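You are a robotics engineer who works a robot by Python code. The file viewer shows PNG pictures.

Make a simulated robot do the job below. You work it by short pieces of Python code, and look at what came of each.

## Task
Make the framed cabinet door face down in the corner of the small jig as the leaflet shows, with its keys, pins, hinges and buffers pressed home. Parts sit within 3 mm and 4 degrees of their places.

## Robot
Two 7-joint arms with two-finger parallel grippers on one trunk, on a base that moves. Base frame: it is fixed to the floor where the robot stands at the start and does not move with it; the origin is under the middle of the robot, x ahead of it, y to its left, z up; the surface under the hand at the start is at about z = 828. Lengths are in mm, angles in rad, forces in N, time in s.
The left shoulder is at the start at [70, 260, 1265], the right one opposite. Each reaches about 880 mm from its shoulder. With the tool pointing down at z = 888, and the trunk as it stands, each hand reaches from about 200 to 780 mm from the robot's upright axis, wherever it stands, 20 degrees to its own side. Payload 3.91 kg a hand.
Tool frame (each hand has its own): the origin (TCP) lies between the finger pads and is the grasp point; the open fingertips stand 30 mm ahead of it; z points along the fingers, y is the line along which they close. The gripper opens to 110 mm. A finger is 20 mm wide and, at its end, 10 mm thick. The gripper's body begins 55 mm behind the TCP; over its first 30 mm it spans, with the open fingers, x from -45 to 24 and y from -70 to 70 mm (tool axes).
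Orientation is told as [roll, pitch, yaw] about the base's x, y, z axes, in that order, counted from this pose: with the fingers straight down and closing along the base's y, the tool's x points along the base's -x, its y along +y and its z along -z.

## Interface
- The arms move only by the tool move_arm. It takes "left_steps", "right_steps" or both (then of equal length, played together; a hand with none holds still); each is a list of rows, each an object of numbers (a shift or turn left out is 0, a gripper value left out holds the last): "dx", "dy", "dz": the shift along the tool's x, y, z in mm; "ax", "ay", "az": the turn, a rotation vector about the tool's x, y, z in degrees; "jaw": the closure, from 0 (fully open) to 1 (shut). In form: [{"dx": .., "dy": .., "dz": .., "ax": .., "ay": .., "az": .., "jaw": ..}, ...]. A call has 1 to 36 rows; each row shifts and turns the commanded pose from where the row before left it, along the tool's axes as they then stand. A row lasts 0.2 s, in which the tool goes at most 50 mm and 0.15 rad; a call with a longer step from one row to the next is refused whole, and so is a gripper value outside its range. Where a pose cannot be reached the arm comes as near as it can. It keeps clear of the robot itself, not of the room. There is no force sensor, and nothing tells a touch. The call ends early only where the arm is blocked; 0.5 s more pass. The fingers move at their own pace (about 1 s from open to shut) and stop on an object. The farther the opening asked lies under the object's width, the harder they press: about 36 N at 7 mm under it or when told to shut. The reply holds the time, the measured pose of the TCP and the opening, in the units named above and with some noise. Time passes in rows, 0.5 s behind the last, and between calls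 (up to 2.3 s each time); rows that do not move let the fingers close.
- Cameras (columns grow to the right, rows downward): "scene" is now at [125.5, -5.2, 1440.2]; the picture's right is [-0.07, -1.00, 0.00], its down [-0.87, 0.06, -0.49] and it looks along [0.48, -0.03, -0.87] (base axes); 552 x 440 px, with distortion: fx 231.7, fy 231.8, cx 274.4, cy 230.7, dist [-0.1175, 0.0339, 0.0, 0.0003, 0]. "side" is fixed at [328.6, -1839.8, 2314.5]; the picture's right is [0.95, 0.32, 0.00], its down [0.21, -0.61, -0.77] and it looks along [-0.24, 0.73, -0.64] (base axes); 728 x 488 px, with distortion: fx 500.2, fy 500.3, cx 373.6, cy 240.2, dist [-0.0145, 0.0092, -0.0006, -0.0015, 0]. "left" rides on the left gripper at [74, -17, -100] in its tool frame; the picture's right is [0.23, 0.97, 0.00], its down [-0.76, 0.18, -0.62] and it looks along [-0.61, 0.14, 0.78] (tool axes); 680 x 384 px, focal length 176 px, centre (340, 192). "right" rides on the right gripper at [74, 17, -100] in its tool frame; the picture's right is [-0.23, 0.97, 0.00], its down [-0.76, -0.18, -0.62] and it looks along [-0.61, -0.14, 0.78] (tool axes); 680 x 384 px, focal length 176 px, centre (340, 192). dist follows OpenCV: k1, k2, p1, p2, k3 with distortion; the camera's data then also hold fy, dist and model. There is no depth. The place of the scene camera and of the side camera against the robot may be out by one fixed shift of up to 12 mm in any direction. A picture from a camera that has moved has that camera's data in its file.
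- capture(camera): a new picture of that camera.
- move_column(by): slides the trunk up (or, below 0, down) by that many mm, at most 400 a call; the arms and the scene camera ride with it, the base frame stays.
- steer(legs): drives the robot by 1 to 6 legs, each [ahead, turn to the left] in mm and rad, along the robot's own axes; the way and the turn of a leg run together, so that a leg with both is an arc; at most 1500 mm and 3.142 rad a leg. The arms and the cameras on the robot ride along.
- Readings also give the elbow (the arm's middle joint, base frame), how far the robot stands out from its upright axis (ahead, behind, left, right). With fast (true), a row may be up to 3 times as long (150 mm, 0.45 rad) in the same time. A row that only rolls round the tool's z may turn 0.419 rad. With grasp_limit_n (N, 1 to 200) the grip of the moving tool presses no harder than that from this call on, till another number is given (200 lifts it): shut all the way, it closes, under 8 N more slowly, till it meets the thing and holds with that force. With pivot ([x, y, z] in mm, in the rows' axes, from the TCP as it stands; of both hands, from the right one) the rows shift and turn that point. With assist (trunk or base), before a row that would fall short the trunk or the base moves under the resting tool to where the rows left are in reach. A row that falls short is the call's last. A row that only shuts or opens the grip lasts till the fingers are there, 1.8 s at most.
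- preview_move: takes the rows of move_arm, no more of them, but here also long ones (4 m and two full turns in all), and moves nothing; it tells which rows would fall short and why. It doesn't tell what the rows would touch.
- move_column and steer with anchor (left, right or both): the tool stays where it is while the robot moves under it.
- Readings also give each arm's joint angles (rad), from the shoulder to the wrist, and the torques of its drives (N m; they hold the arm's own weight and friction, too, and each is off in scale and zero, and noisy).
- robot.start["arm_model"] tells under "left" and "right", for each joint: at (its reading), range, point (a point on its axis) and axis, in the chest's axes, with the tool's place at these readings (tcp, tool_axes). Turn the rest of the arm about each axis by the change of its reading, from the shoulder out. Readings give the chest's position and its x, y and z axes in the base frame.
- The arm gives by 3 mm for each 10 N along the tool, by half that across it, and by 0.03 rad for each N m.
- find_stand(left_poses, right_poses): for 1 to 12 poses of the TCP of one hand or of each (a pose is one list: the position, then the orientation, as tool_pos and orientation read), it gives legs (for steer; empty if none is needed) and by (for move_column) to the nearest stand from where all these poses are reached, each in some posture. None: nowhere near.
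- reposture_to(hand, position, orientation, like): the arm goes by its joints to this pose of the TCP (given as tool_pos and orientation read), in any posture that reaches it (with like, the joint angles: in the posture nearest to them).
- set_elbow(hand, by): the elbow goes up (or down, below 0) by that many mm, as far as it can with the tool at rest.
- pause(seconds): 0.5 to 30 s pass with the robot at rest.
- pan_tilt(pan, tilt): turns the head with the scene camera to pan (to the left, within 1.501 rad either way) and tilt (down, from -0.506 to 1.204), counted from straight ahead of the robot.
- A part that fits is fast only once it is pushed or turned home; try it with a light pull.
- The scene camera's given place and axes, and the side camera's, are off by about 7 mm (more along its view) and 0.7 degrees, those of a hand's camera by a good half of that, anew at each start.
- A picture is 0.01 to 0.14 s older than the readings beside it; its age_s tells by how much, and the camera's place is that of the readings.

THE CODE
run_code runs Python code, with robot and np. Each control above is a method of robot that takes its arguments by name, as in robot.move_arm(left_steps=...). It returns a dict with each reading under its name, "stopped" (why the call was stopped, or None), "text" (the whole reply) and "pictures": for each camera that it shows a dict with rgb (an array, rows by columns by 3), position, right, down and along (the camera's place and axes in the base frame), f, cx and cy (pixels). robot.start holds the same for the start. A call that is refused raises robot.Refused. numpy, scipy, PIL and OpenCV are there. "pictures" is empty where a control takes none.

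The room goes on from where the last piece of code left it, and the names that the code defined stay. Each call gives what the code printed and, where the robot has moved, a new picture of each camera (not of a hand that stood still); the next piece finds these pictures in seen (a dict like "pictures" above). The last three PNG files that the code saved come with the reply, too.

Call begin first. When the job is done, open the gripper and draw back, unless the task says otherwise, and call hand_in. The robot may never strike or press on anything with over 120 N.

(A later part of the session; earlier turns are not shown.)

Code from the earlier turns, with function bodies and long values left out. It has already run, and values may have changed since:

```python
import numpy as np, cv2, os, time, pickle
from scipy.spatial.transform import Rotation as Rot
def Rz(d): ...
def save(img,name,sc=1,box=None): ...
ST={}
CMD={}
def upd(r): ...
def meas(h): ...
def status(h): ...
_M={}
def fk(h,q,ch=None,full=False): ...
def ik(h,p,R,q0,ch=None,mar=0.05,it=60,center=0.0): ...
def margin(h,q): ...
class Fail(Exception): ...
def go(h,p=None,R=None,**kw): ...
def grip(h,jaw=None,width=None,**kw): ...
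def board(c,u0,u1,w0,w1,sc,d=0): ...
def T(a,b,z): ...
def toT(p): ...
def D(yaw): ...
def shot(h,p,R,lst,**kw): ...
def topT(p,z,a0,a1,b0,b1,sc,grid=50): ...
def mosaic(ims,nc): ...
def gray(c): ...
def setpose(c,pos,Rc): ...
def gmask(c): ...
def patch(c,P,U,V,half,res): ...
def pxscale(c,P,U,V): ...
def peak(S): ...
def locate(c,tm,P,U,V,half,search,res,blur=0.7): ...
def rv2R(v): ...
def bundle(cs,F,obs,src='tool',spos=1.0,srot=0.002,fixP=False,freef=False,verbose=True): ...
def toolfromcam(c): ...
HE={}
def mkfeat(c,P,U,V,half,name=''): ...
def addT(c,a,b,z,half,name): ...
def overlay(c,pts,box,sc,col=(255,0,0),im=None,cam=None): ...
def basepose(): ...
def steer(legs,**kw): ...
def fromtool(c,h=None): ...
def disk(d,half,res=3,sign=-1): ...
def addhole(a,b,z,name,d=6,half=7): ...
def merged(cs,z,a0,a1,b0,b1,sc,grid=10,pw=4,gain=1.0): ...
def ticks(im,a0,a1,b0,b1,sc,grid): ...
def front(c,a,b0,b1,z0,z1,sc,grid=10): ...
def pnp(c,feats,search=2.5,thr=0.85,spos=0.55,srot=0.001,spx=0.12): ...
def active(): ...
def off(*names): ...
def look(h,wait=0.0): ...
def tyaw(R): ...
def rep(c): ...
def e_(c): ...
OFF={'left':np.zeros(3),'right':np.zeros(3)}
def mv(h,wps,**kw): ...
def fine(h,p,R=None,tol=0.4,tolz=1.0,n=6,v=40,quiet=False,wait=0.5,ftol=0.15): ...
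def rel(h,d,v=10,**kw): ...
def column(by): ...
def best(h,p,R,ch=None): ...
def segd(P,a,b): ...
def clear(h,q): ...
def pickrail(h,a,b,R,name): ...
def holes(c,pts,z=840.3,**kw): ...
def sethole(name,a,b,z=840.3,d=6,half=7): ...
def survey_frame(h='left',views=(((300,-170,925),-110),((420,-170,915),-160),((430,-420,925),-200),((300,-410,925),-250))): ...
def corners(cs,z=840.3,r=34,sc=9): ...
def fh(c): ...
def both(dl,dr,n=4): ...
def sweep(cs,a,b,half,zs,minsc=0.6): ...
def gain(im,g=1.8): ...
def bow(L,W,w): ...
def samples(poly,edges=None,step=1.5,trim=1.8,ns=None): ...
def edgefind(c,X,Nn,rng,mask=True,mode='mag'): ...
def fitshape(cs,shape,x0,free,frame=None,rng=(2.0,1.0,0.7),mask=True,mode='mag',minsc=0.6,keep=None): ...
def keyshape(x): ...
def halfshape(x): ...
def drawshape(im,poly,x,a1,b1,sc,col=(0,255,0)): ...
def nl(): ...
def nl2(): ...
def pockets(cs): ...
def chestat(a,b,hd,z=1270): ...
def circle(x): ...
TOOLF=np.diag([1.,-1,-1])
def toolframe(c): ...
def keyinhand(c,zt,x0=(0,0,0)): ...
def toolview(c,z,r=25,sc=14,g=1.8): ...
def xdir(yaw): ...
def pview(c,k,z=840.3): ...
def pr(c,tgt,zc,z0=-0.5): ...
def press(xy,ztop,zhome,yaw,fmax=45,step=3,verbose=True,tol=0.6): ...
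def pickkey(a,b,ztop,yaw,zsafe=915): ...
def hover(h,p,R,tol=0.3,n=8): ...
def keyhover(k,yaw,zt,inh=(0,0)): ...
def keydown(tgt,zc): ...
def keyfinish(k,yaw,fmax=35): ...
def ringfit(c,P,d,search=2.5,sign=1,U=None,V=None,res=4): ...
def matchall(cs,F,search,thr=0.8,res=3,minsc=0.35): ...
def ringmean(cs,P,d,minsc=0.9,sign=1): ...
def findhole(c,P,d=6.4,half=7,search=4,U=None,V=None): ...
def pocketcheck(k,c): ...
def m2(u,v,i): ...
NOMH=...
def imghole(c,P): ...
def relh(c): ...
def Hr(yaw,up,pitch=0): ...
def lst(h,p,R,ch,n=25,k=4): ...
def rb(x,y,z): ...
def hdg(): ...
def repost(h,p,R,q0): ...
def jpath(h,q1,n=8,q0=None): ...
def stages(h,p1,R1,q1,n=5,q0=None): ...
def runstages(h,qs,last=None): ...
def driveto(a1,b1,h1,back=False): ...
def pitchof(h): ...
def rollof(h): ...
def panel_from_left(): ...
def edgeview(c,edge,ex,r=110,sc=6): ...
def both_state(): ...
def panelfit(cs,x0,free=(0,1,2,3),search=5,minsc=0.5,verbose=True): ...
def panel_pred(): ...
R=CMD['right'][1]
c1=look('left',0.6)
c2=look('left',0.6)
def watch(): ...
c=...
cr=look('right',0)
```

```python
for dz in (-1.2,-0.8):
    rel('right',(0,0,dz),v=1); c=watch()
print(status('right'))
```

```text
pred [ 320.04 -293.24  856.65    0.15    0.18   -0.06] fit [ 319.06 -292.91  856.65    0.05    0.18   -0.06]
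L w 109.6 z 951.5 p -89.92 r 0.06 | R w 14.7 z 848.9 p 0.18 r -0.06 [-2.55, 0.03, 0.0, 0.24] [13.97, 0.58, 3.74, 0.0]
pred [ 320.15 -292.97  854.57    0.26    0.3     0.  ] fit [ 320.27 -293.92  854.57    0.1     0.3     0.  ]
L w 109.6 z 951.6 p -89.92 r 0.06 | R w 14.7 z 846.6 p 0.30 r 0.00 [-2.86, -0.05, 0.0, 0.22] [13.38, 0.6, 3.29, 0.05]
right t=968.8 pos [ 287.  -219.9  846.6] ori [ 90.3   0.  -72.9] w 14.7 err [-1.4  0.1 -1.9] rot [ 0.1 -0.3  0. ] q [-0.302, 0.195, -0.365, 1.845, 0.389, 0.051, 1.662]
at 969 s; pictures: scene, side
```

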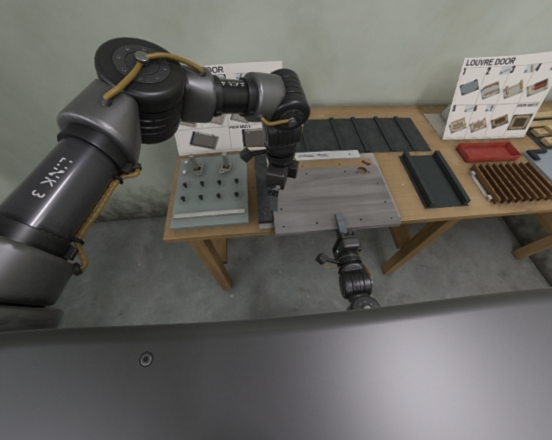

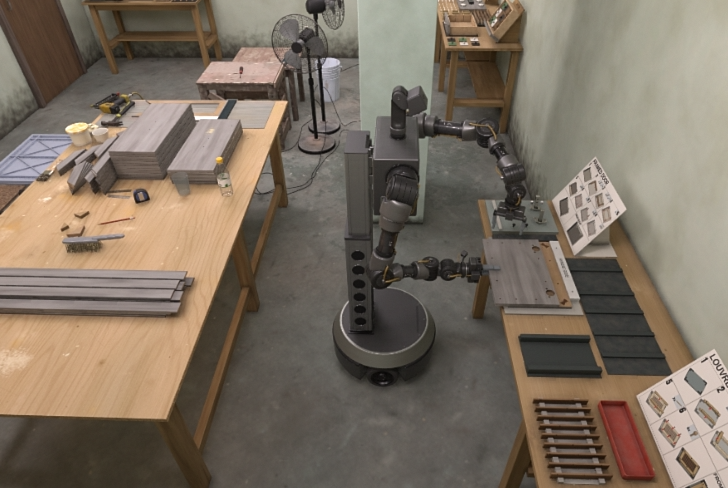

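```python
grip('right',width=20); c=watch(); c=watch(); print(status('right'))
cr=look('right',0); save(gain(cr['rgb'],1.6),'b.png',4,box=(200,60,460,260))
```

```text
right t=970.3 pos [ 287.6 -220.2  848.4] ori [ 90.4   0.  -73.1] w 19.6 err [-0.8 -0.2 -0.1] rot [ 0.1 -0.4 -0.1] q [-0.302, 0.195, -0.365, 1.845, 0.389, 0.052, 1.662]
pred [ 320.67 -293.46  856.27    0.2     0.3     0.11] fit [ 319.38 -293.03  856.27    0.09    0.3     0.11]
L w 109.6 z 951.6 p -89.92 r 0.06 | R w 19.7 z 848.3 p 0.30 r 0.11 [-2.31, 0.01, 0.0, 0.28] [6.53, -0.39, 0.39, 0.01]
pred [ 320.68 -293.44  856.16    0.21    0.24   -0.  ] fit [ 319.59 -293.28  856.16    0.1     0.24   -0.  ]
L w 109.6 z 951.6 p -89.92 r 0.06 | R w 19.4 z 848.3 p 0.24 r -0.00 [-2.78, -0.03, -0.03, 0.3] [6.98, -0.39, 0.39, 0.07]
right t=971.5 pos [ 287.6 -220.1  848.3] ori [ 90.2   0.  -73. ] w 19.4 err [-0.8 -0.1 -0.2] rot [ 0.1 -0.2 -0. ] q [-0.302, 0.194, -0.365, 1.843, 0.389, 0.052, 1.662]
at 971 s; pictures: scene, right, side, b.png
```

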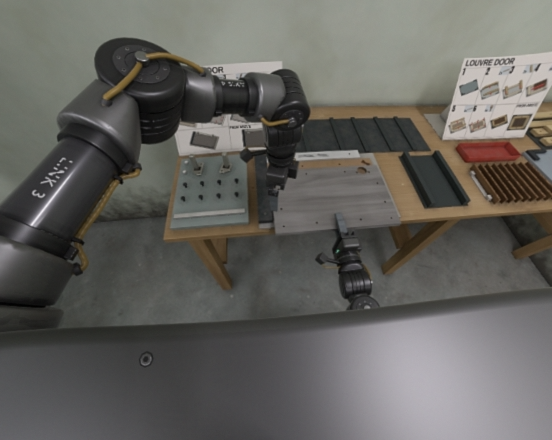

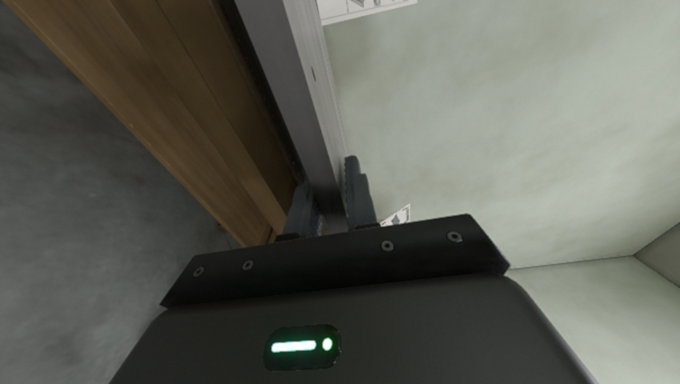

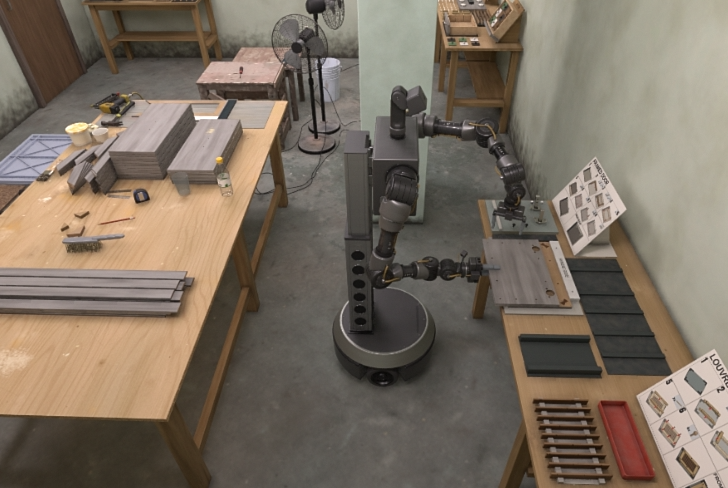

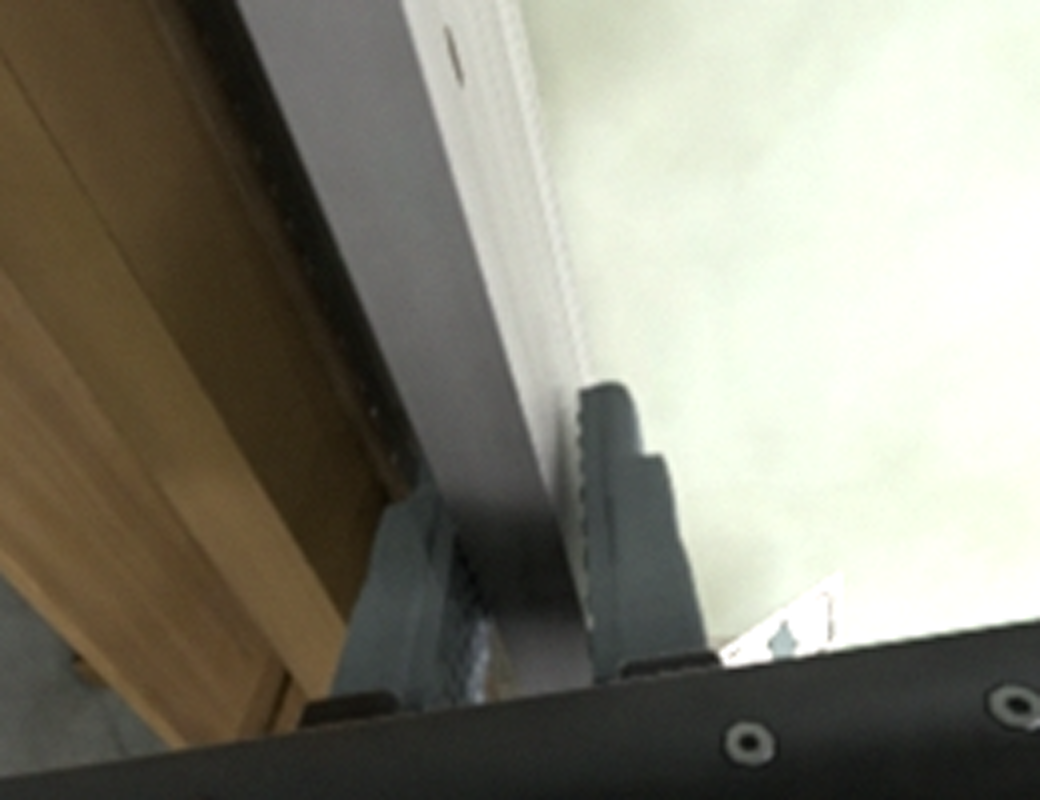

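```python
rel('right',(-12,0,-0.5),v=3); both_state()
grip('right',width=24,quiet=True)
rel('right',(-50,0,0),v=6); both_state(); print(status('right'))
c=look('left',0.6); x=panelfit([c],[320,-293,855,0],free=(0,1,3)); x=panelfit([c],[320,-293,855,0],free=(0,1,2,3))
for up,lab in ((90,'a'),(-90,'b')):
    R=Hr(0,1)@Rz(up); q,e=ik('right',T(140,-290,853),R,np.array(ST['right_joint angles'])+np.r_[np.zeros(6),np.radians(up)]); print(up,np.round(toT(R[:,0]),2),np.round(q,2),e)
print(_M['right'][5])
```

```text
L w 109.6 z 951.5 p -89.92 r 0.06 | R w 20.2 z 845.5 p 0.24 r -0.00 [-2.23, -0.06, -0.01, 0.18] [8.6, 0.16, 0.87, 0.09]
L w 109.6 z 951.4 p -89.92 r 0.06 | R w 24.0 z 845.8 p 0.13 r 0.00 [-2.77, -0.02, -0.1, 0.24] [8.36, 0.24, 1.04, 0.03]
right t=976.0 pos [ 228.6 -236.8  845.8] ori [ 90.1   0.  -72.9] w 24.0 err [-0.5  1.2 -2.2] rot [ 0.  -0.1  0.1] q [-0.461, 0.209, -0.374, 1.93, 0.41, 0.129, 1.637]
panel [ 319.92 -293.83  855.      0.03    0.      0.  ] ['lF', 'lN', 'dL1', 'dL2'] max px 0.08
panel [ 319.95 -293.87  854.92    0.03    0.      0.  ] ['lF', 'lN', 'dL1', 'dL2'] max px 0.07
90 [-0.  0.  1.] [-0.5  -0.34  0.33  1.97 -0.47  0.11  2.95] 0.012629201658759479
-90 [-0.  0. -1.] [-0.49  0.21 -0.38  1.97  0.42  0.12  0.05] 0.0007310849387076187
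[[-1.152  2.967]
 [-0.401  2.566]
 [-2.566  2.566]
 [ 0.035  2.513]
 [-1.466  1.466]
 [-2.007  2.007]
 [-3.002  3.002]]
at 977 s; pictures: scene, right, side
```

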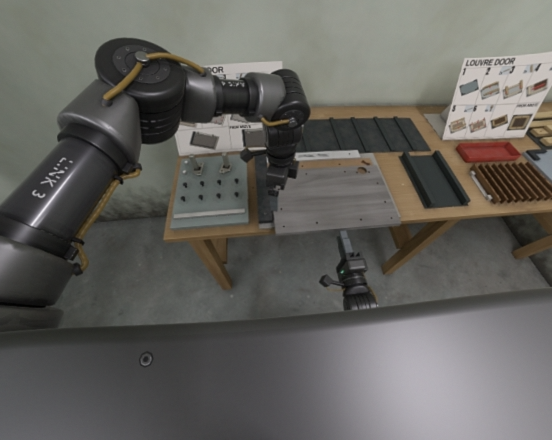

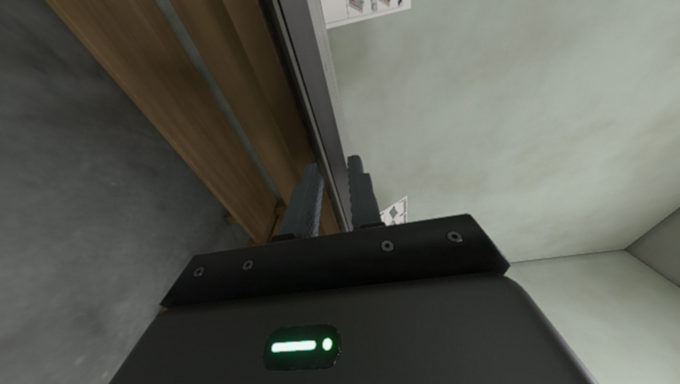

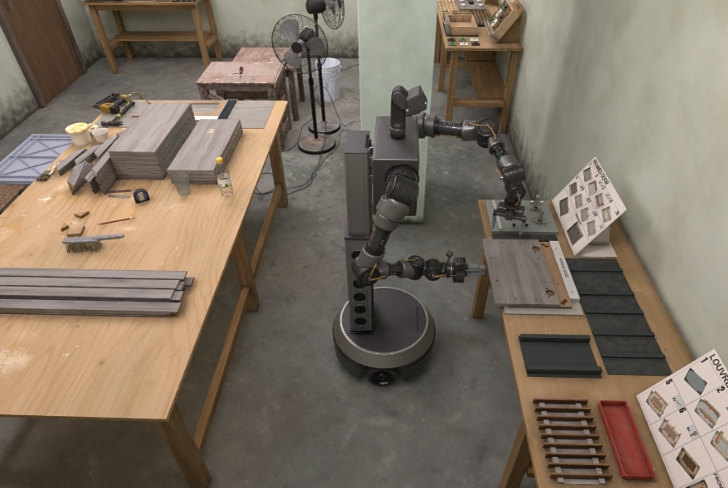

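```python
rel('right',(-20,0,5),v=15)
RP=Hr(0,1)@Rz(-90)
mv('right',[((135,-293.8,855),RP)],v=15,w=8,jaw=0.0)
upd(robot.pause(seconds=1.0)); print(status('right'), toT(meas('right')[0]))
rel('right',(22,0,0),v=8); print(toT(meas('right')[0]))
c=look('left',0.6); cr=look('right',0); save(np.vstack([c['rgb'],gain(cr['rgb'],1.5)]),'a.png',1.6)
```

```text
right t=980.3 pos [ 214.1 -241.9  852.9] ori [-91.8 -89.8 108.4] w 109.9 err [-0.4  0.9 -3.1] rot [-0.2 -0.1 -0.2] q [-0.449, 0.316, -0.531, 1.972, 0.602, 0.105, 0.091]
right t=981.3 pos [ 214.  -241.8  853. ] ori [-78.6 -90.   95.2] w 109.9 err [-0.5  1.  -3. ] rot [ 0.   0.  -0.2] q [-0.449, 0.314, -0.531, 1.972, 0.602, 0.105, 0.094] [ 134.978 -293.333  853.   ]
[ 157.132 -293.649  852.3  ]
at 983 s; pictures: scene, right, side, a.png
```

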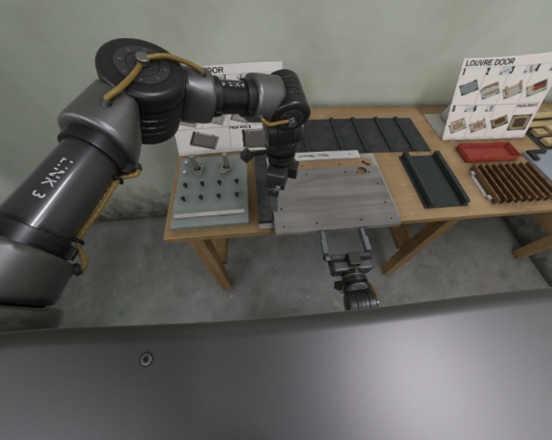

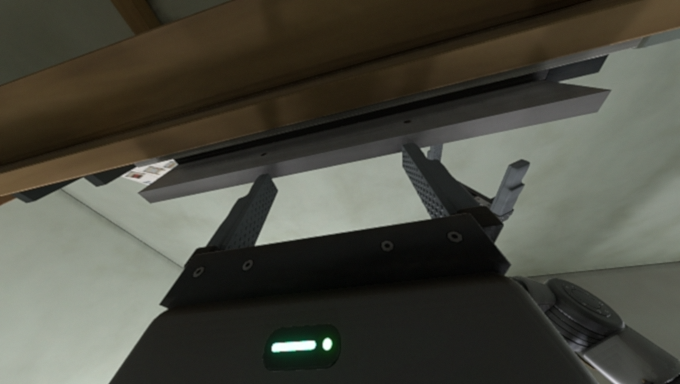

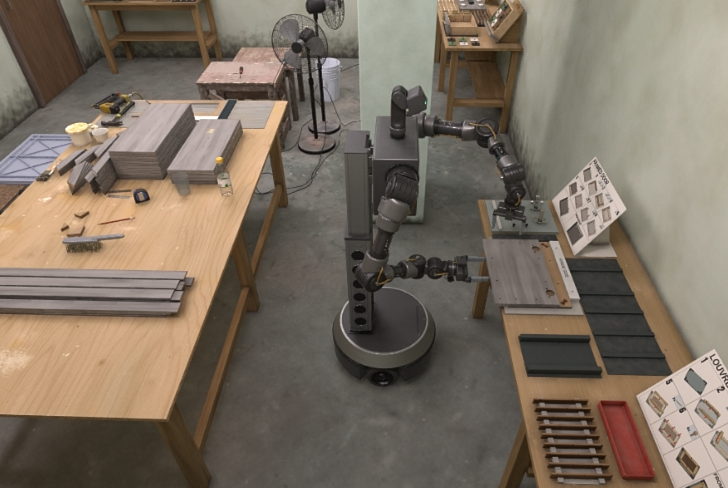

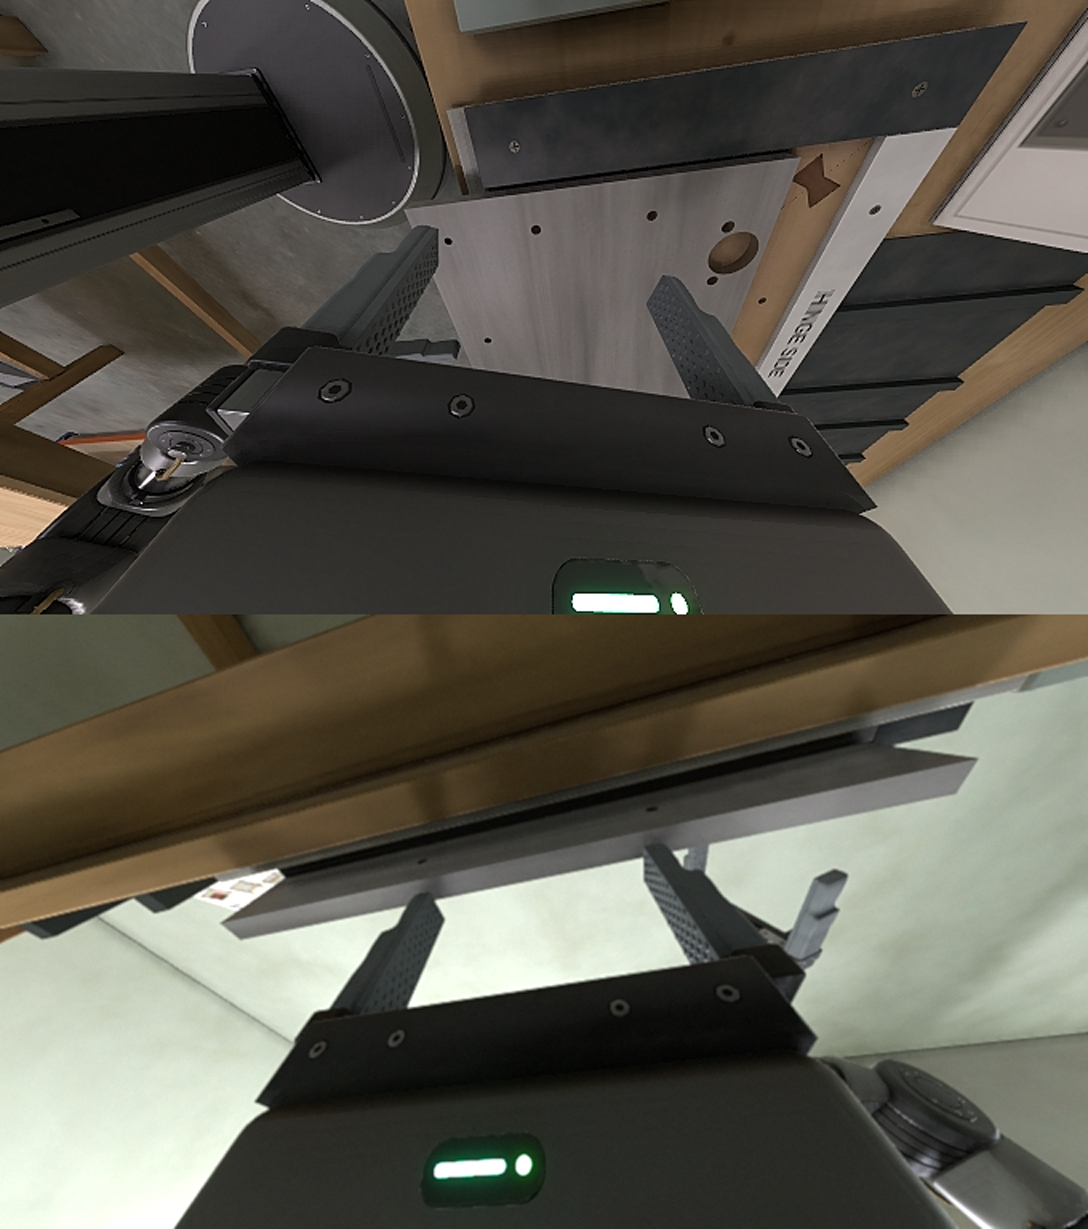

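```python
XP=np.array([319.95,-293.87,854.9,0.03,0,0])
def pwatch(da=0,db=0):
    global XP
    c=look('left',0.6); x0=XP[:4]+[da,db,0,0]; XP=panelfit([c],x0,free=(0,1,3)); p=toT(meas('right')[0])
    print('   tcp',np.round(p,1),'err',np.round(p-toT(CMD['right'][0]),1),'gap',round(XP[0]-126-p[0]-30,1),'n',c['nobs'],ST['right_joint torques']); return c
rel('right',(5,0,1),v=3); c=pwatch()
rel('right',(7,0.5,0),v=2); c=pwatch(5,0.3)
rel('right',(10,1.2,0),v=2); c=pwatch(10,1)
```

```text
panel [ 319.84 -293.8   854.9     0.01    0.      0.  ] ['lF', 'lN', 'dL1', 'dL2'] max px 0.10
   tcp [ 162.5 -293.7  855.5] err [ 0.4  0.7 -1.5] gap 1.3 n 5 [0.76, 2.35, 0.39, 8.16, 0.22, 1.0, 0.06]
panel [ 323.54 -293.63  854.9    -0.14    0.      0.  ] ['lF', 'lN', 'dL1', 'dL2'] max px 0.16
   tcp [ 167.7 -293.3  853.8] err [-1.4  0.7 -3.2] gap -0.1 n 4 [1.91, 2.82, 1.24, 8.27, 0.16, 0.93, 0.04]
panel [ 333.37 -293.45  854.9    -0.08    0.      0.  ] ['lF', 'lN', 'bL', 'dL1', 'dL2'] max px 0.22
   tcp [ 177.  -291.7  854.3] err [-2.1  1.  -2.7] gap 0.3 n 4 [3.2, 2.47, 1.25, 7.57, 0.19, 0.62, 0.11]
at 989 s; pictures: scene, right, side
```

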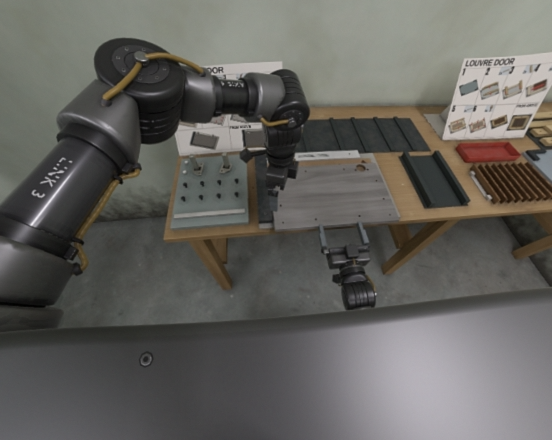

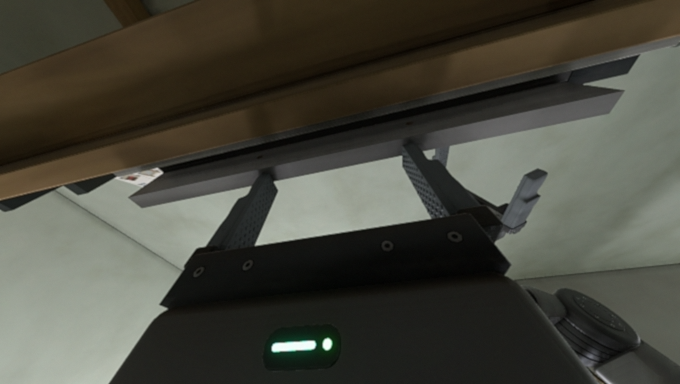

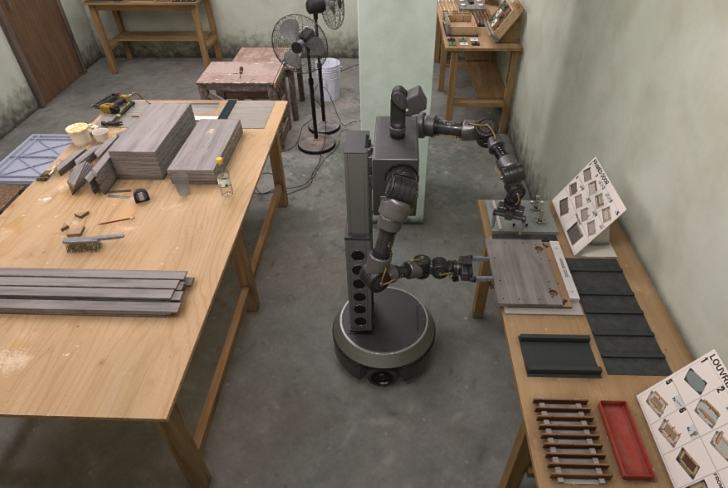

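```python
rel('right',(10,2,0),v=2); c=pwatch(10,1)
rel('right',(10,2,0),v=2); c=pwatch(10,1)
rel('right',(10,1.5,0),v=2); c=pwatch(10,1)
save(c['rgb'],'a.png',1.6)
```

```text
panel [ 342.73 -292.55  854.9    -0.26    0.      0.  ] ['lF', 'lN', 'bL', 'dL1', 'dL2'] max px 0.23
   tcp [ 187.6 -290.5  854.3] err [-1.5  0.2 -2.7] gap -0.9 n 4 [3.67, 2.13, 1.01, 7.46, -0.03, 0.62, 0.1]
panel [ 353.75 -291.57  854.9    -0.24    0.      0.  ] ['lF', 'lN', 'bL', 'dL1', 'dL2'] max px 0.24
   tcp [ 197.8 -288.1  854.8] err [-1.3  0.7 -2.2] gap -0.0 n 4 [4.88, 2.44, 0.81, 7.76, -0.04, 0.85, 0.05]
panel [ 364.   -290.56  854.9    -0.26    0.      0.  ] ['lF', 'lN', 'bL', 'dL1', 'dL2'] max px 0.25
   tcp [ 208.1 -286.9  856. ] err [-1.1  0.4 -1. ] gap -0.1 n 3 [5.39, 2.2, 1.3, 8.12, 0.16, 0.92, 0.04]
at 995 s; pictures: scene, right, side, a.png
```

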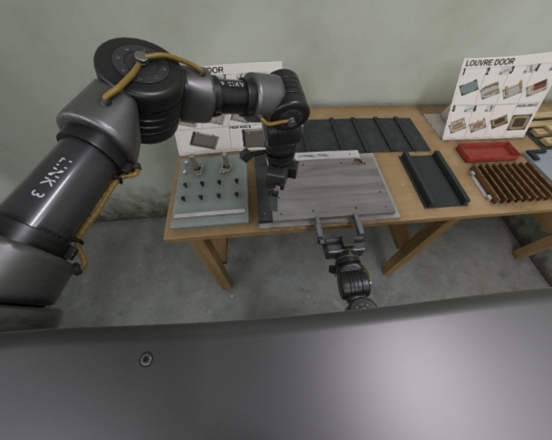

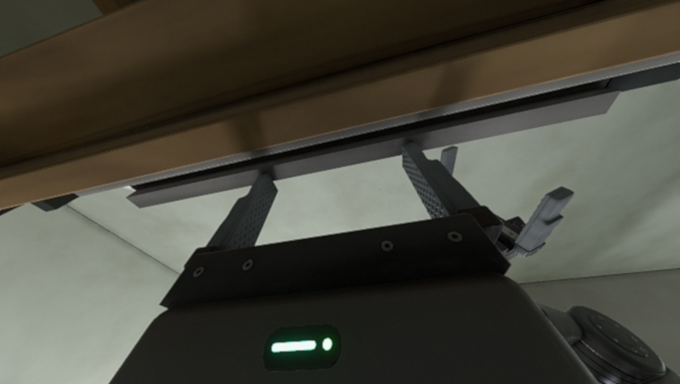

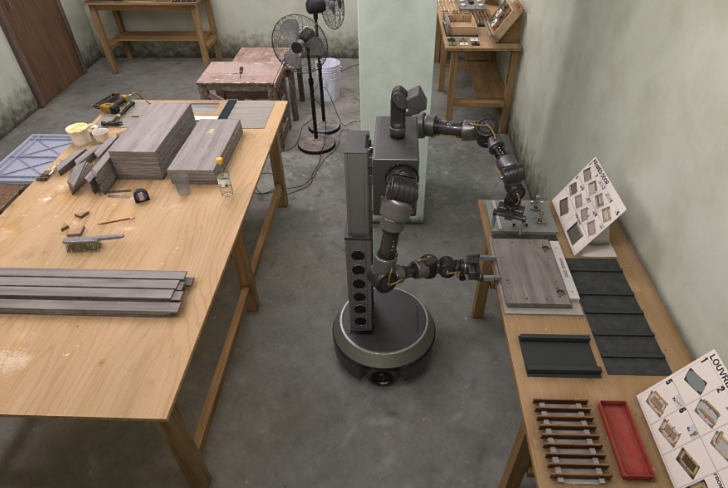

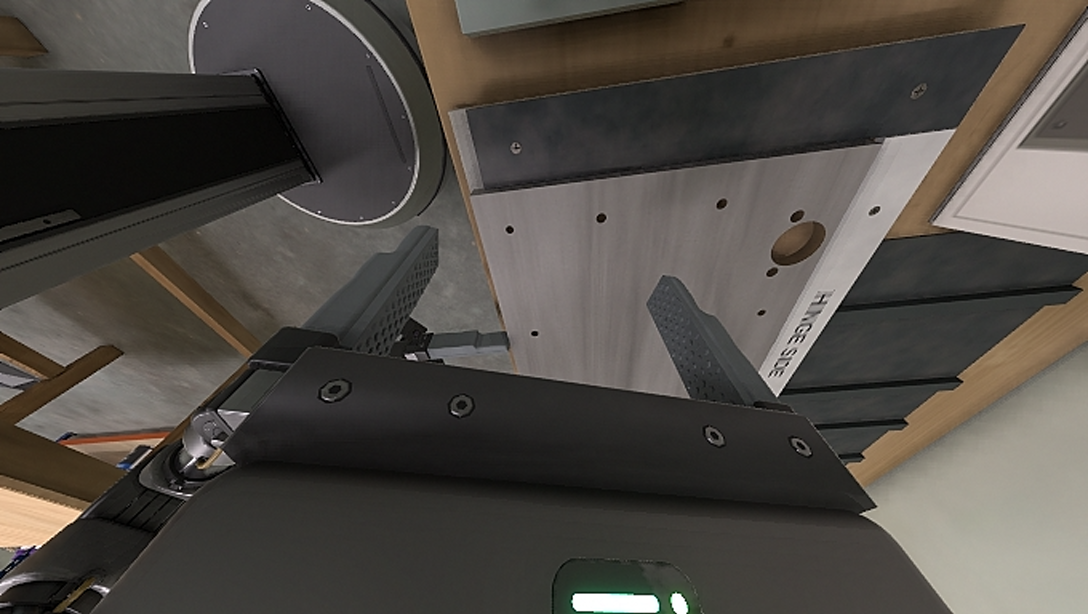

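```python
rel('right',(7,0.8,-0.7),v=2); c=pwatch(7,0.3)
rel('right',(3.5,0.5,0),v=1); c=pwatch(2.5,0)
rel('right',(2.5,0.5,0),v=1); c=pwatch(0,0)
save(c['rgb'],'a.png',1.6)
```

```text
panel [ 372.   -290.65  854.9    -0.11    0.      0.  ] ['lF', 'lN', 'bL', 'dL1', 'dL2'] max px 0.17
   tcp [ 216.1 -286.2  854.2] err [-0.   0.3 -2.1] gap -0.1 n 4 [5.48, 2.14, 1.35, 8.14, 0.32, 0.94, 0.03]
panel [ 373.31 -290.48  854.9    -0.17    0.      0.  ] ['lF', 'lN', 'bL', 'dL1', 'dL2'] max px 0.25
   tcp [ 218.3 -286.7  854.6] err [-1.3 -0.8 -1.7] gap -1.0 n 4 [6.31, 1.63, 0.57, 8.16, -0.21, 0.9, 0.03]
panel [ 373.91 -290.58  854.9    -0.01    0.      0.  ] ['lF', 'lN', 'bL', 'dL1', 'dL2'] max px 0.31
   tcp [ 217.9 -286.2  854.5] err [-4.2 -0.7 -1.8] gap 0.0 n 4 [8.51, 1.95, 2.19, 8.66, 0.06, 1.0, 0.21]
at 1000 s; pictures: scene, right, side, a.png
```

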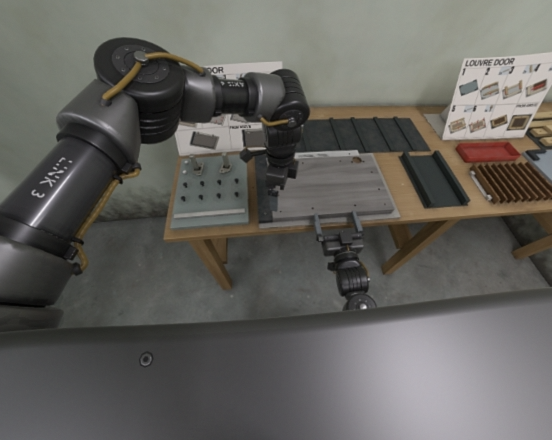

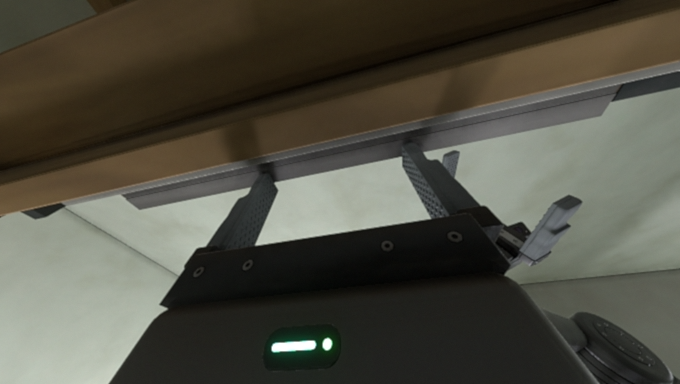

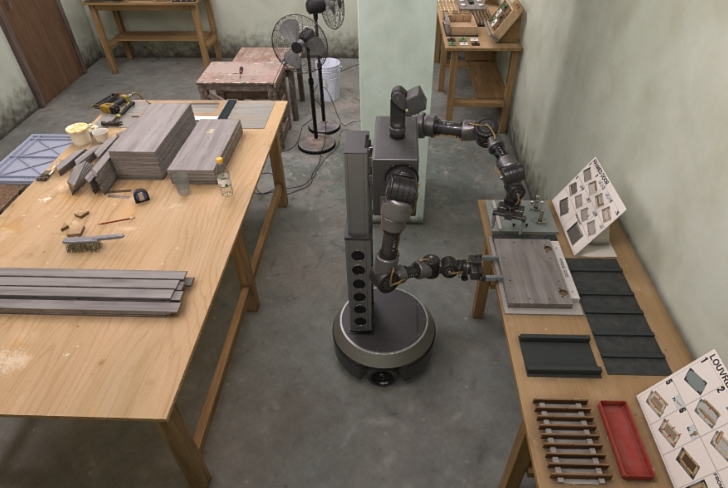

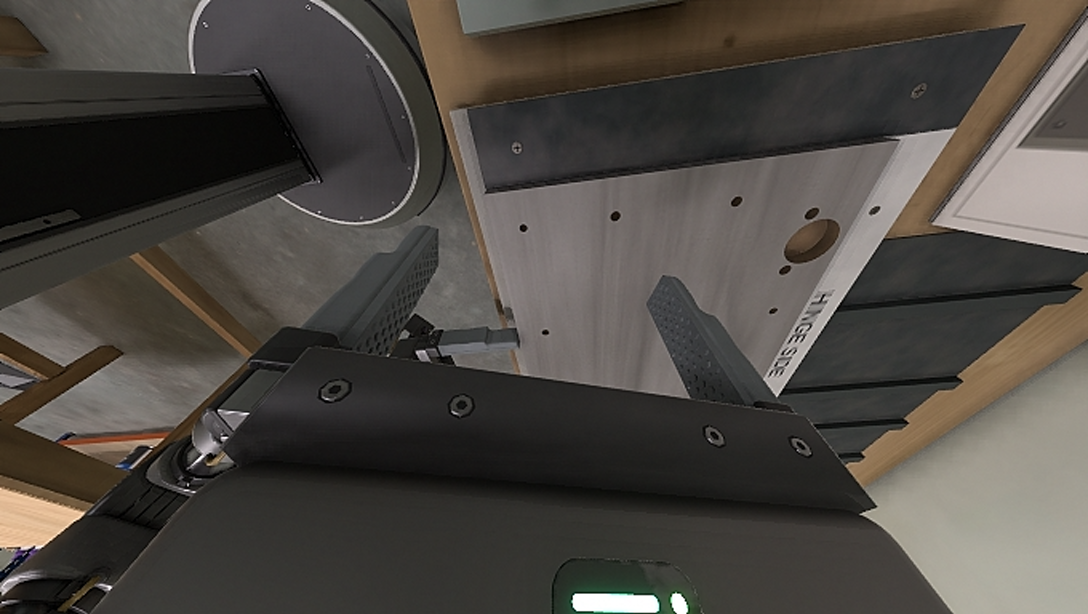

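```python
rel('right',(-8,0,0),v=2); rel('right',(-60,0,0),v=15)
c=look('left',0.6); XP=panelfit([c],XP[:4],free=(0,1,3))
mv('right',[((140,-330,1000),RP)],v=30)
mv('right',[((120,-480,1050),RP)],v=30)
mv('left',[((280,0,1020),D(-140))],v=30)
print(TOOLF)
print(robot.capture(camera='scene')['text'])
```

```text
panel [ 373.84 -290.55  854.9    -0.02    0.      0.  ] ['lF', 'lN', 'bL', 'dL1', 'dL2'] max px 0.29
right t=1004.5 pos [ 229.4 -276.6  997.9] ori [-37.8 -89.7  54.5] w 110.2 err [-0.3 -0.5 -3.1] rot [-0.2  0.2 -0.1] q [-0.45, 0.433, -0.449, 2.456, 0.613, -0.325, -0.04]
right t=1006.1 pos [ 253.8 -425.7 1046.7] ori [ -2.9 -89.8  19.7] w 110.2 err [-0.1 -0.3 -4.3] rot [-0.1  0.2 -0. ] q [-0.82, 1.007, -0.086, 2.475, 0.757, -0.248, 0.529]
left t=1007.5 pos [ 268.1   82.1 1021.5] ori [  -0.2    0.  -123.1] w 109.6 err [0.1 1.2 1.5] rot [0.1 0.2 0.1] q [1.88, 0.096, -2.016, 1.6, -1.152, 0.298, 0.639]
[[ 1.  0.  0.]
 [ 0. -1.  0.]
 [ 0.  0. -1.]]
taken
at 1008 s; pictures: scene, right, left, side
```

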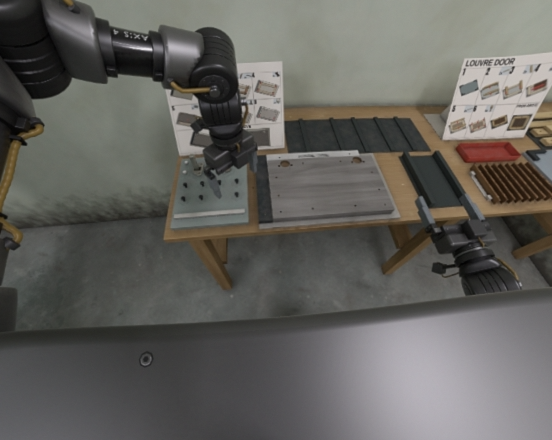

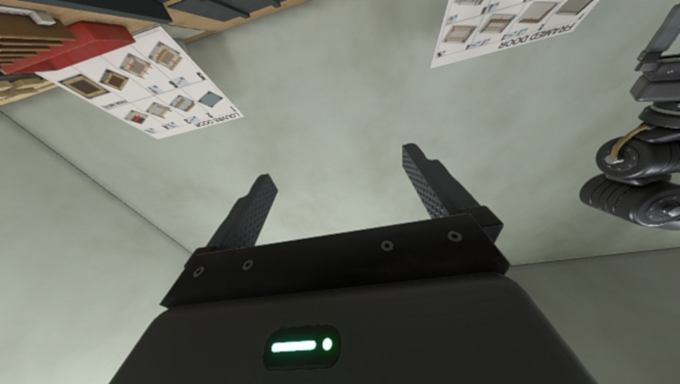

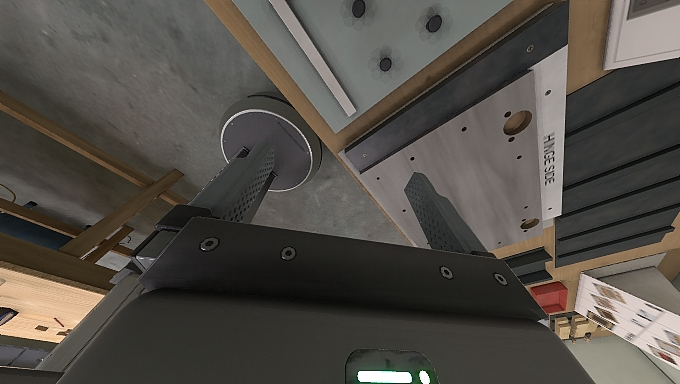

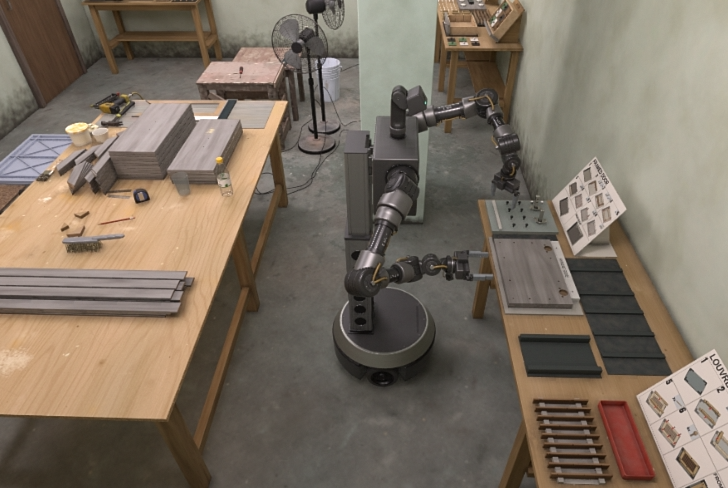

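```python
seed=np.array([1.85,0.6,-2.08,2.0,-1.15,0,0])
pts={'p1':(358,21),'p4':(358,195),'p5':(417,21),'p8':(417,195),'b2':(535,208),'h1':(491,165)}
pts.update({k:v for k,v in NOMH.items()}); pts.update({'bL':(269.5,-118),'bR':(269.5,-462.4),'cR':(477,-425)})
def reach(st,p,yaw=-180,z=880):
    ch=chestat(*st[:3],z=st[3]); s=seed.copy(); s[6]=0
    q,e=ik('left',T(p[0],p[1],z),D(yaw),s,ch,center=0.1,mar=0.02)
    return margin('left',q) if e<1 else -1
res=[]
t0=time.time()
for a in (-160,-125,-90):
  for b in (-380,-330,-280):
    for hd in (-30,-15,0):
        st=(a,b,hd,1265); m={k:min(reach(st,p,-180,z) for z in(880,)) for k,p in pts.items()}
        res.append((min(m.values()),sum(v<0.1 for v in m.values()),st,{k:round(v,2) for k,v in m.items() if v<0.15}))
res.sort(key=lambda r:(r[1],-r[0]))
for r in res[:12]: print(r)
print(time.time()-t0)
```

```text
(np.float64(0.1456687702786681), np.int64(0), (-125, -330, -15, 1265), {'bL': np.float64(0.15)})
(np.float64(0.14160086674576633), np.int64(0), (-125, -280, -15, 1265), {'rF': np.float64(0.14)})
(np.float64(0.10091500049712065), np.int64(0), (-125, -380, -15, 1265), {'b2': np.float64(0.1), 'bL': np.float64(0.15)})
(np.float64(0.09653201158642899), np.int64(1), (-160, -380, -30, 1265), {'nL': np.float64(0.1), 'bL': np.float64(0.11)})
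(np.float64(0.08531480188201979), np.int64(1), (-160, -280, -30, 1265), {'bL': np.float64(0.09)})
(np.float64(0.08327103061206609), np.int64(1), (-160, -330, -30, 1265), {'nL': np.float64(0.13), 'bL': np.float64(0.08)})
(np.float64(0.07051555435183499), np.int64(1), (-90, -280, -15, 1265), {'bL': np.float64(0.07), 'bR': np.float64(0.13)})
(np.float64(0.041918723335764074), np.int64(1), (-90, -330, -15, 1265), {'nL': np.float64(0.14), 'bL': np.float64(0.04)})
(np.float64(0.020000000000000018), np.int64(1), (-160, -330, -15, 1265), {'b2': np.float64(0.02)})
(-1, np.int64(1), (-160, -380, -15, 1265), {'b2': -1})
(-1, np.int64(1), (-90, -380, 0, 1265), {'b2': -1, 'rF': np.float64(0.1), 'rN': np.float64(0.14), 'bR': np.float64(0.12), 'cR': np.float64(0.11)})
(np.float64(0.04475983528136673), np.int64(2), (-90, -380, -15, 1265), {'nL': np.float64(0.08), 'bL': np.float64(0.04)})
8.77432918548584
at 1008 s; pictures: none, as the robot has not moved
```

```python
print({k:v for k,v in ST.items() if 'out' in k or 'elbow' in k})
cp=toT(ST['chest position']); print(cp,hdg())
for h in('left','right'):
    p,R,pts_,_=fk(h,np.array(ST[h+'_joint angles']),None,True)
    for n,P in(('elbow',pts_[3]),('wrist',pts_[5]),('tcp',p)):
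        d=toT(P)-cp; print(h,n,np.round(toT(P)),'r',round(np.hypot(*d[:2])),'ang',round(np.degrees(np.arctan2(d[1],d[0]))))
```

```text
{'left_elbow': [119.8, 252.8, 1368.3], 'right_elbow': [-119.9, -697.5, 1099.3], 'stands out': [597.0, 284.0, 336.0, 661.0], "left joints allow a turn about the tool's z of": [3.84, -2.443], "right joints allow a turn about the tool's z of": [2.443, -3.491]}
[-249.976  -55.727 1266.1  ] -0.7538616031302681
left elbow [ 189.  207. 1369.] r 511 ang 31
left wrist [ 281.    1. 1213.] r 534 ang 6
left tcp [ 281.    2. 1023.] r 534 ang 6
right elbow [-317. -632. 1102.] r 580 ang -97
right wrist [ -70. -480. 1048.] r 460 ang -67
right tcp [ 120. -480. 1047.] r 563 ang -49
at 1008 s; pictures: none, as the robot has not moved
```

```python
steer([[122,0]])
driveto(-125,-325,-15)
print(hdg()); OFF['left']=np.zeros(3); OFF['right']=np.zeros(3)
c=look('left',0.6); print(rep(c)); print(status('left'))
```

```text
base [-130.9  -57.9   -1. ] chest [-131.882  -59.    1265.   ] t 1008.9
base [-127.1 -322.1  -16.5] chest [-124.727 -320.739 1266.2  ] t 1017.8
-16.410394704353287
true [ 403.18 -409.76 1021.73] yaw -155.72 -cmd [-0.3   0.05 -0.17] [ 0.01  0.01 -0.09] -read [-0.33  0.27 -0.17] n 2 w 109.6
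left t=1018.4 pos [ 504.8 -275.9 1021.9] ori [  -0.1    0.1 -138.9] w 109.6 err [ 0.1 -0.2  0. ] rot [ 0.  -0.  -0.1] q [1.878, 0.098, -2.012, 1.599, -1.152, 0.297, 0.637]
at 1018 s; pictures: scene, right, left, side
```

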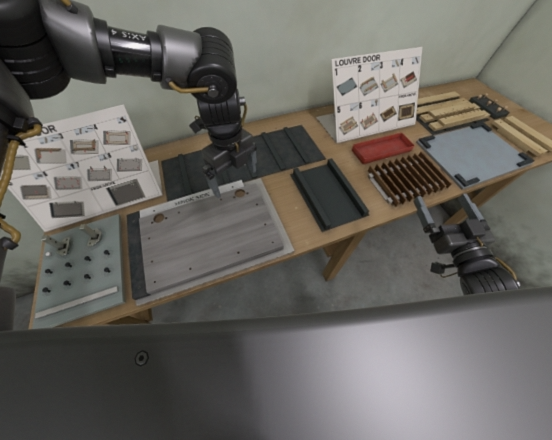

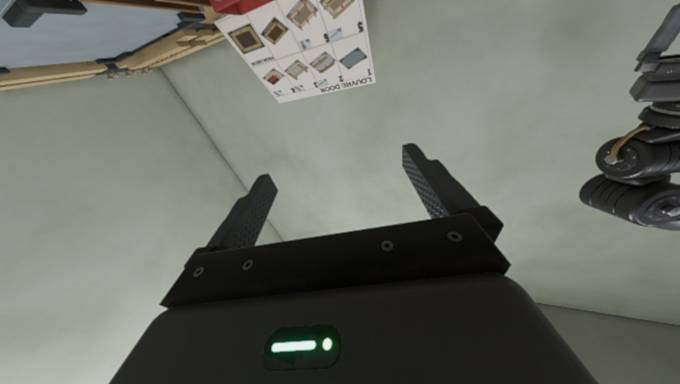

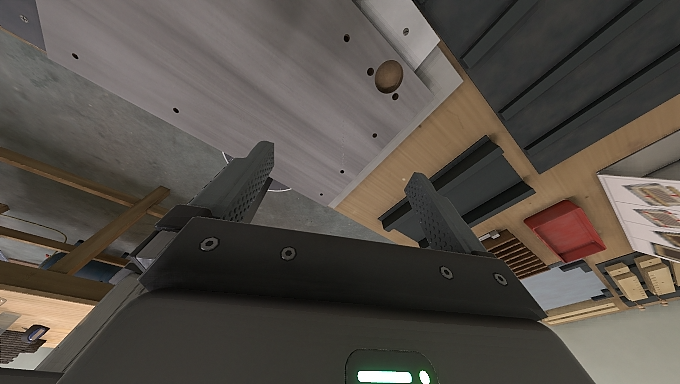

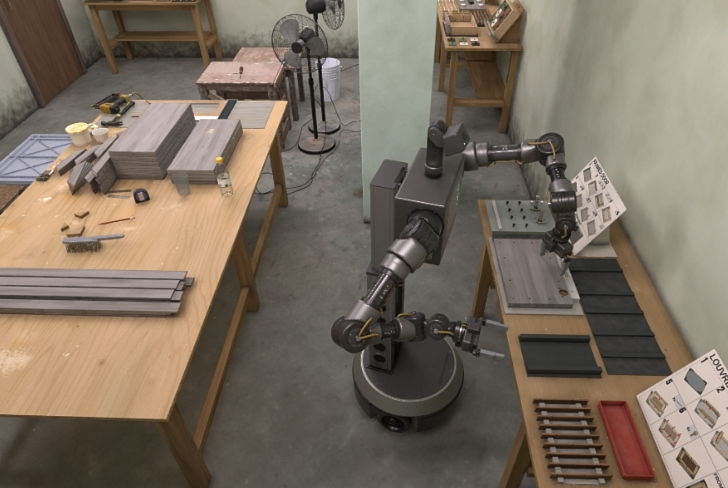

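```python
def camover(a,b,z,yaw):
    R=D(yaw); t=HE['left'][0]; d=toT(R@t); return (a-d[0],b-d[1],z),R
def trymv(h,wps,**kw):
    try: mv(h,wps,quiet=True,**kw); return True
    except Fail as e:
        if 'stopped' in str(e): raise
        print('skip',str(e)[:110]); return False
VH={}
order=[('fR',-180),('rF',-180),('rN',-180),('nR',-110),('nL',-90),('lN',-180),('lF',-180),('fL',-180)]
for n,yaw in order:
    a,b=NOMH[n]; p,R=camover(a+0.3,b-0.3,897,yaw)
    if trymv('left',[(p,R)],v=30):
        c=look('left',0.6); VH[n]=c; print(n,rep(c), np.round(toT(c['position'])-[a,b,0],1))
XP=panelfit(list(VH.values()),XP[:4],free=(0,1,2,3,4,5))
ims=[]
for n,c in VH.items():
    a,b=NOMH[n]; im=gain(topT(c,854.9,a-8,a+8,b-8,b+8,18,0),2.2); cv2.putText(im,n,(5,20),0,0.7,(255,255,0),2); ims.append(im)
save(mosaic(ims,4),'a.png')
```

```text
fR true [ 404.19 -382.86  896.2 ] yaw -179.86 -cmd [-0.49 -1.72 -0.8 ] [0.11 0.   0.14] -read [ 0. -0.  0.] n 0 w 109.6 [ -0.2  -2.  989.6]
rF true [ 345.08 -483.16  895.  ] yaw -179.86 -cmd [ 0.9   0.48 -2.  ] [0.11 0.06 0.14] -read [0. 0. 0.] n 0 w 109.6 [  1.2   0.2 988.3]
rN true [ 264.76 -483.14  897.5 ] yaw -179.86 -cmd [0.58 0.5  0.5 ] [0.11 0.06 0.14] -read [0. 0. 0.] n 0 w 109.6 [  0.9   0.2 990.8]
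nR true [ 270.95 -432.89  897.9 ] yaw -109.96 -cmd [2.03 0.14 0.9 ] [-0.07  0.15  0.04] -read [0. 0. 0.] n 0 w 109.6 [  2.5  -0.  991.1]
nL true [ 294.95 -289.72  897.4 ] yaw -89.74 -cmd [0.96 0.45 0.4 ] [0.06 0.   0.26] -read [0. 0. 0.] n 0 w 109.6 [  0.9  -0.  990.8]
lN true [ 265.13 -139.38  896.8 ] yaw -179.98 -cmd [ 0.95 -0.74 -0.2 ] [0.06 0.11 0.02] -read [0. 0. 0.] n 0 w 109.6 [  1.4  -1.1 990. ]
lF true [ 345.39 -138.07  896.35] yaw -179.96 -cmd [ 1.21  0.58 -0.65] [0.06 0.12 0.04] -read [-1.21  0.32  0.15] n 1 w 109.6 [  1.7   0.2 989.5]
fL true [ 405.17 -241.91  897.01] yaw -179.97 -cmd [ 0.49 -0.77  0.01] [0.06 0.12 0.03] -read [ 0.16  0.18 -0.19] n 1 w 109.6 [  1.   -1.1 990.2]
panel [ 373.48 -290.77  855.09    0.02   -0.03   -0.06] ['fR', 'lN', 'rN', 'dR2', 'dR1', 'nL', 'rF', 'rN', 'bR', 'nR', 'rN', 'bR', 'nR', 'rF', 'bR', 'dR2', 'dR1', 'fL', 'nL', 'nR', 'dL2', 'nR', 'lN', 'bL', 'nL', 'lF', 'lN', 'bL', 'fL', 'fR', 'lF', 'rF', 'dL1', 'dL2', 'dR2', 'dR1'] max px 3.09
at 1037 s; pictures: scene, right, left, side, a.png
```

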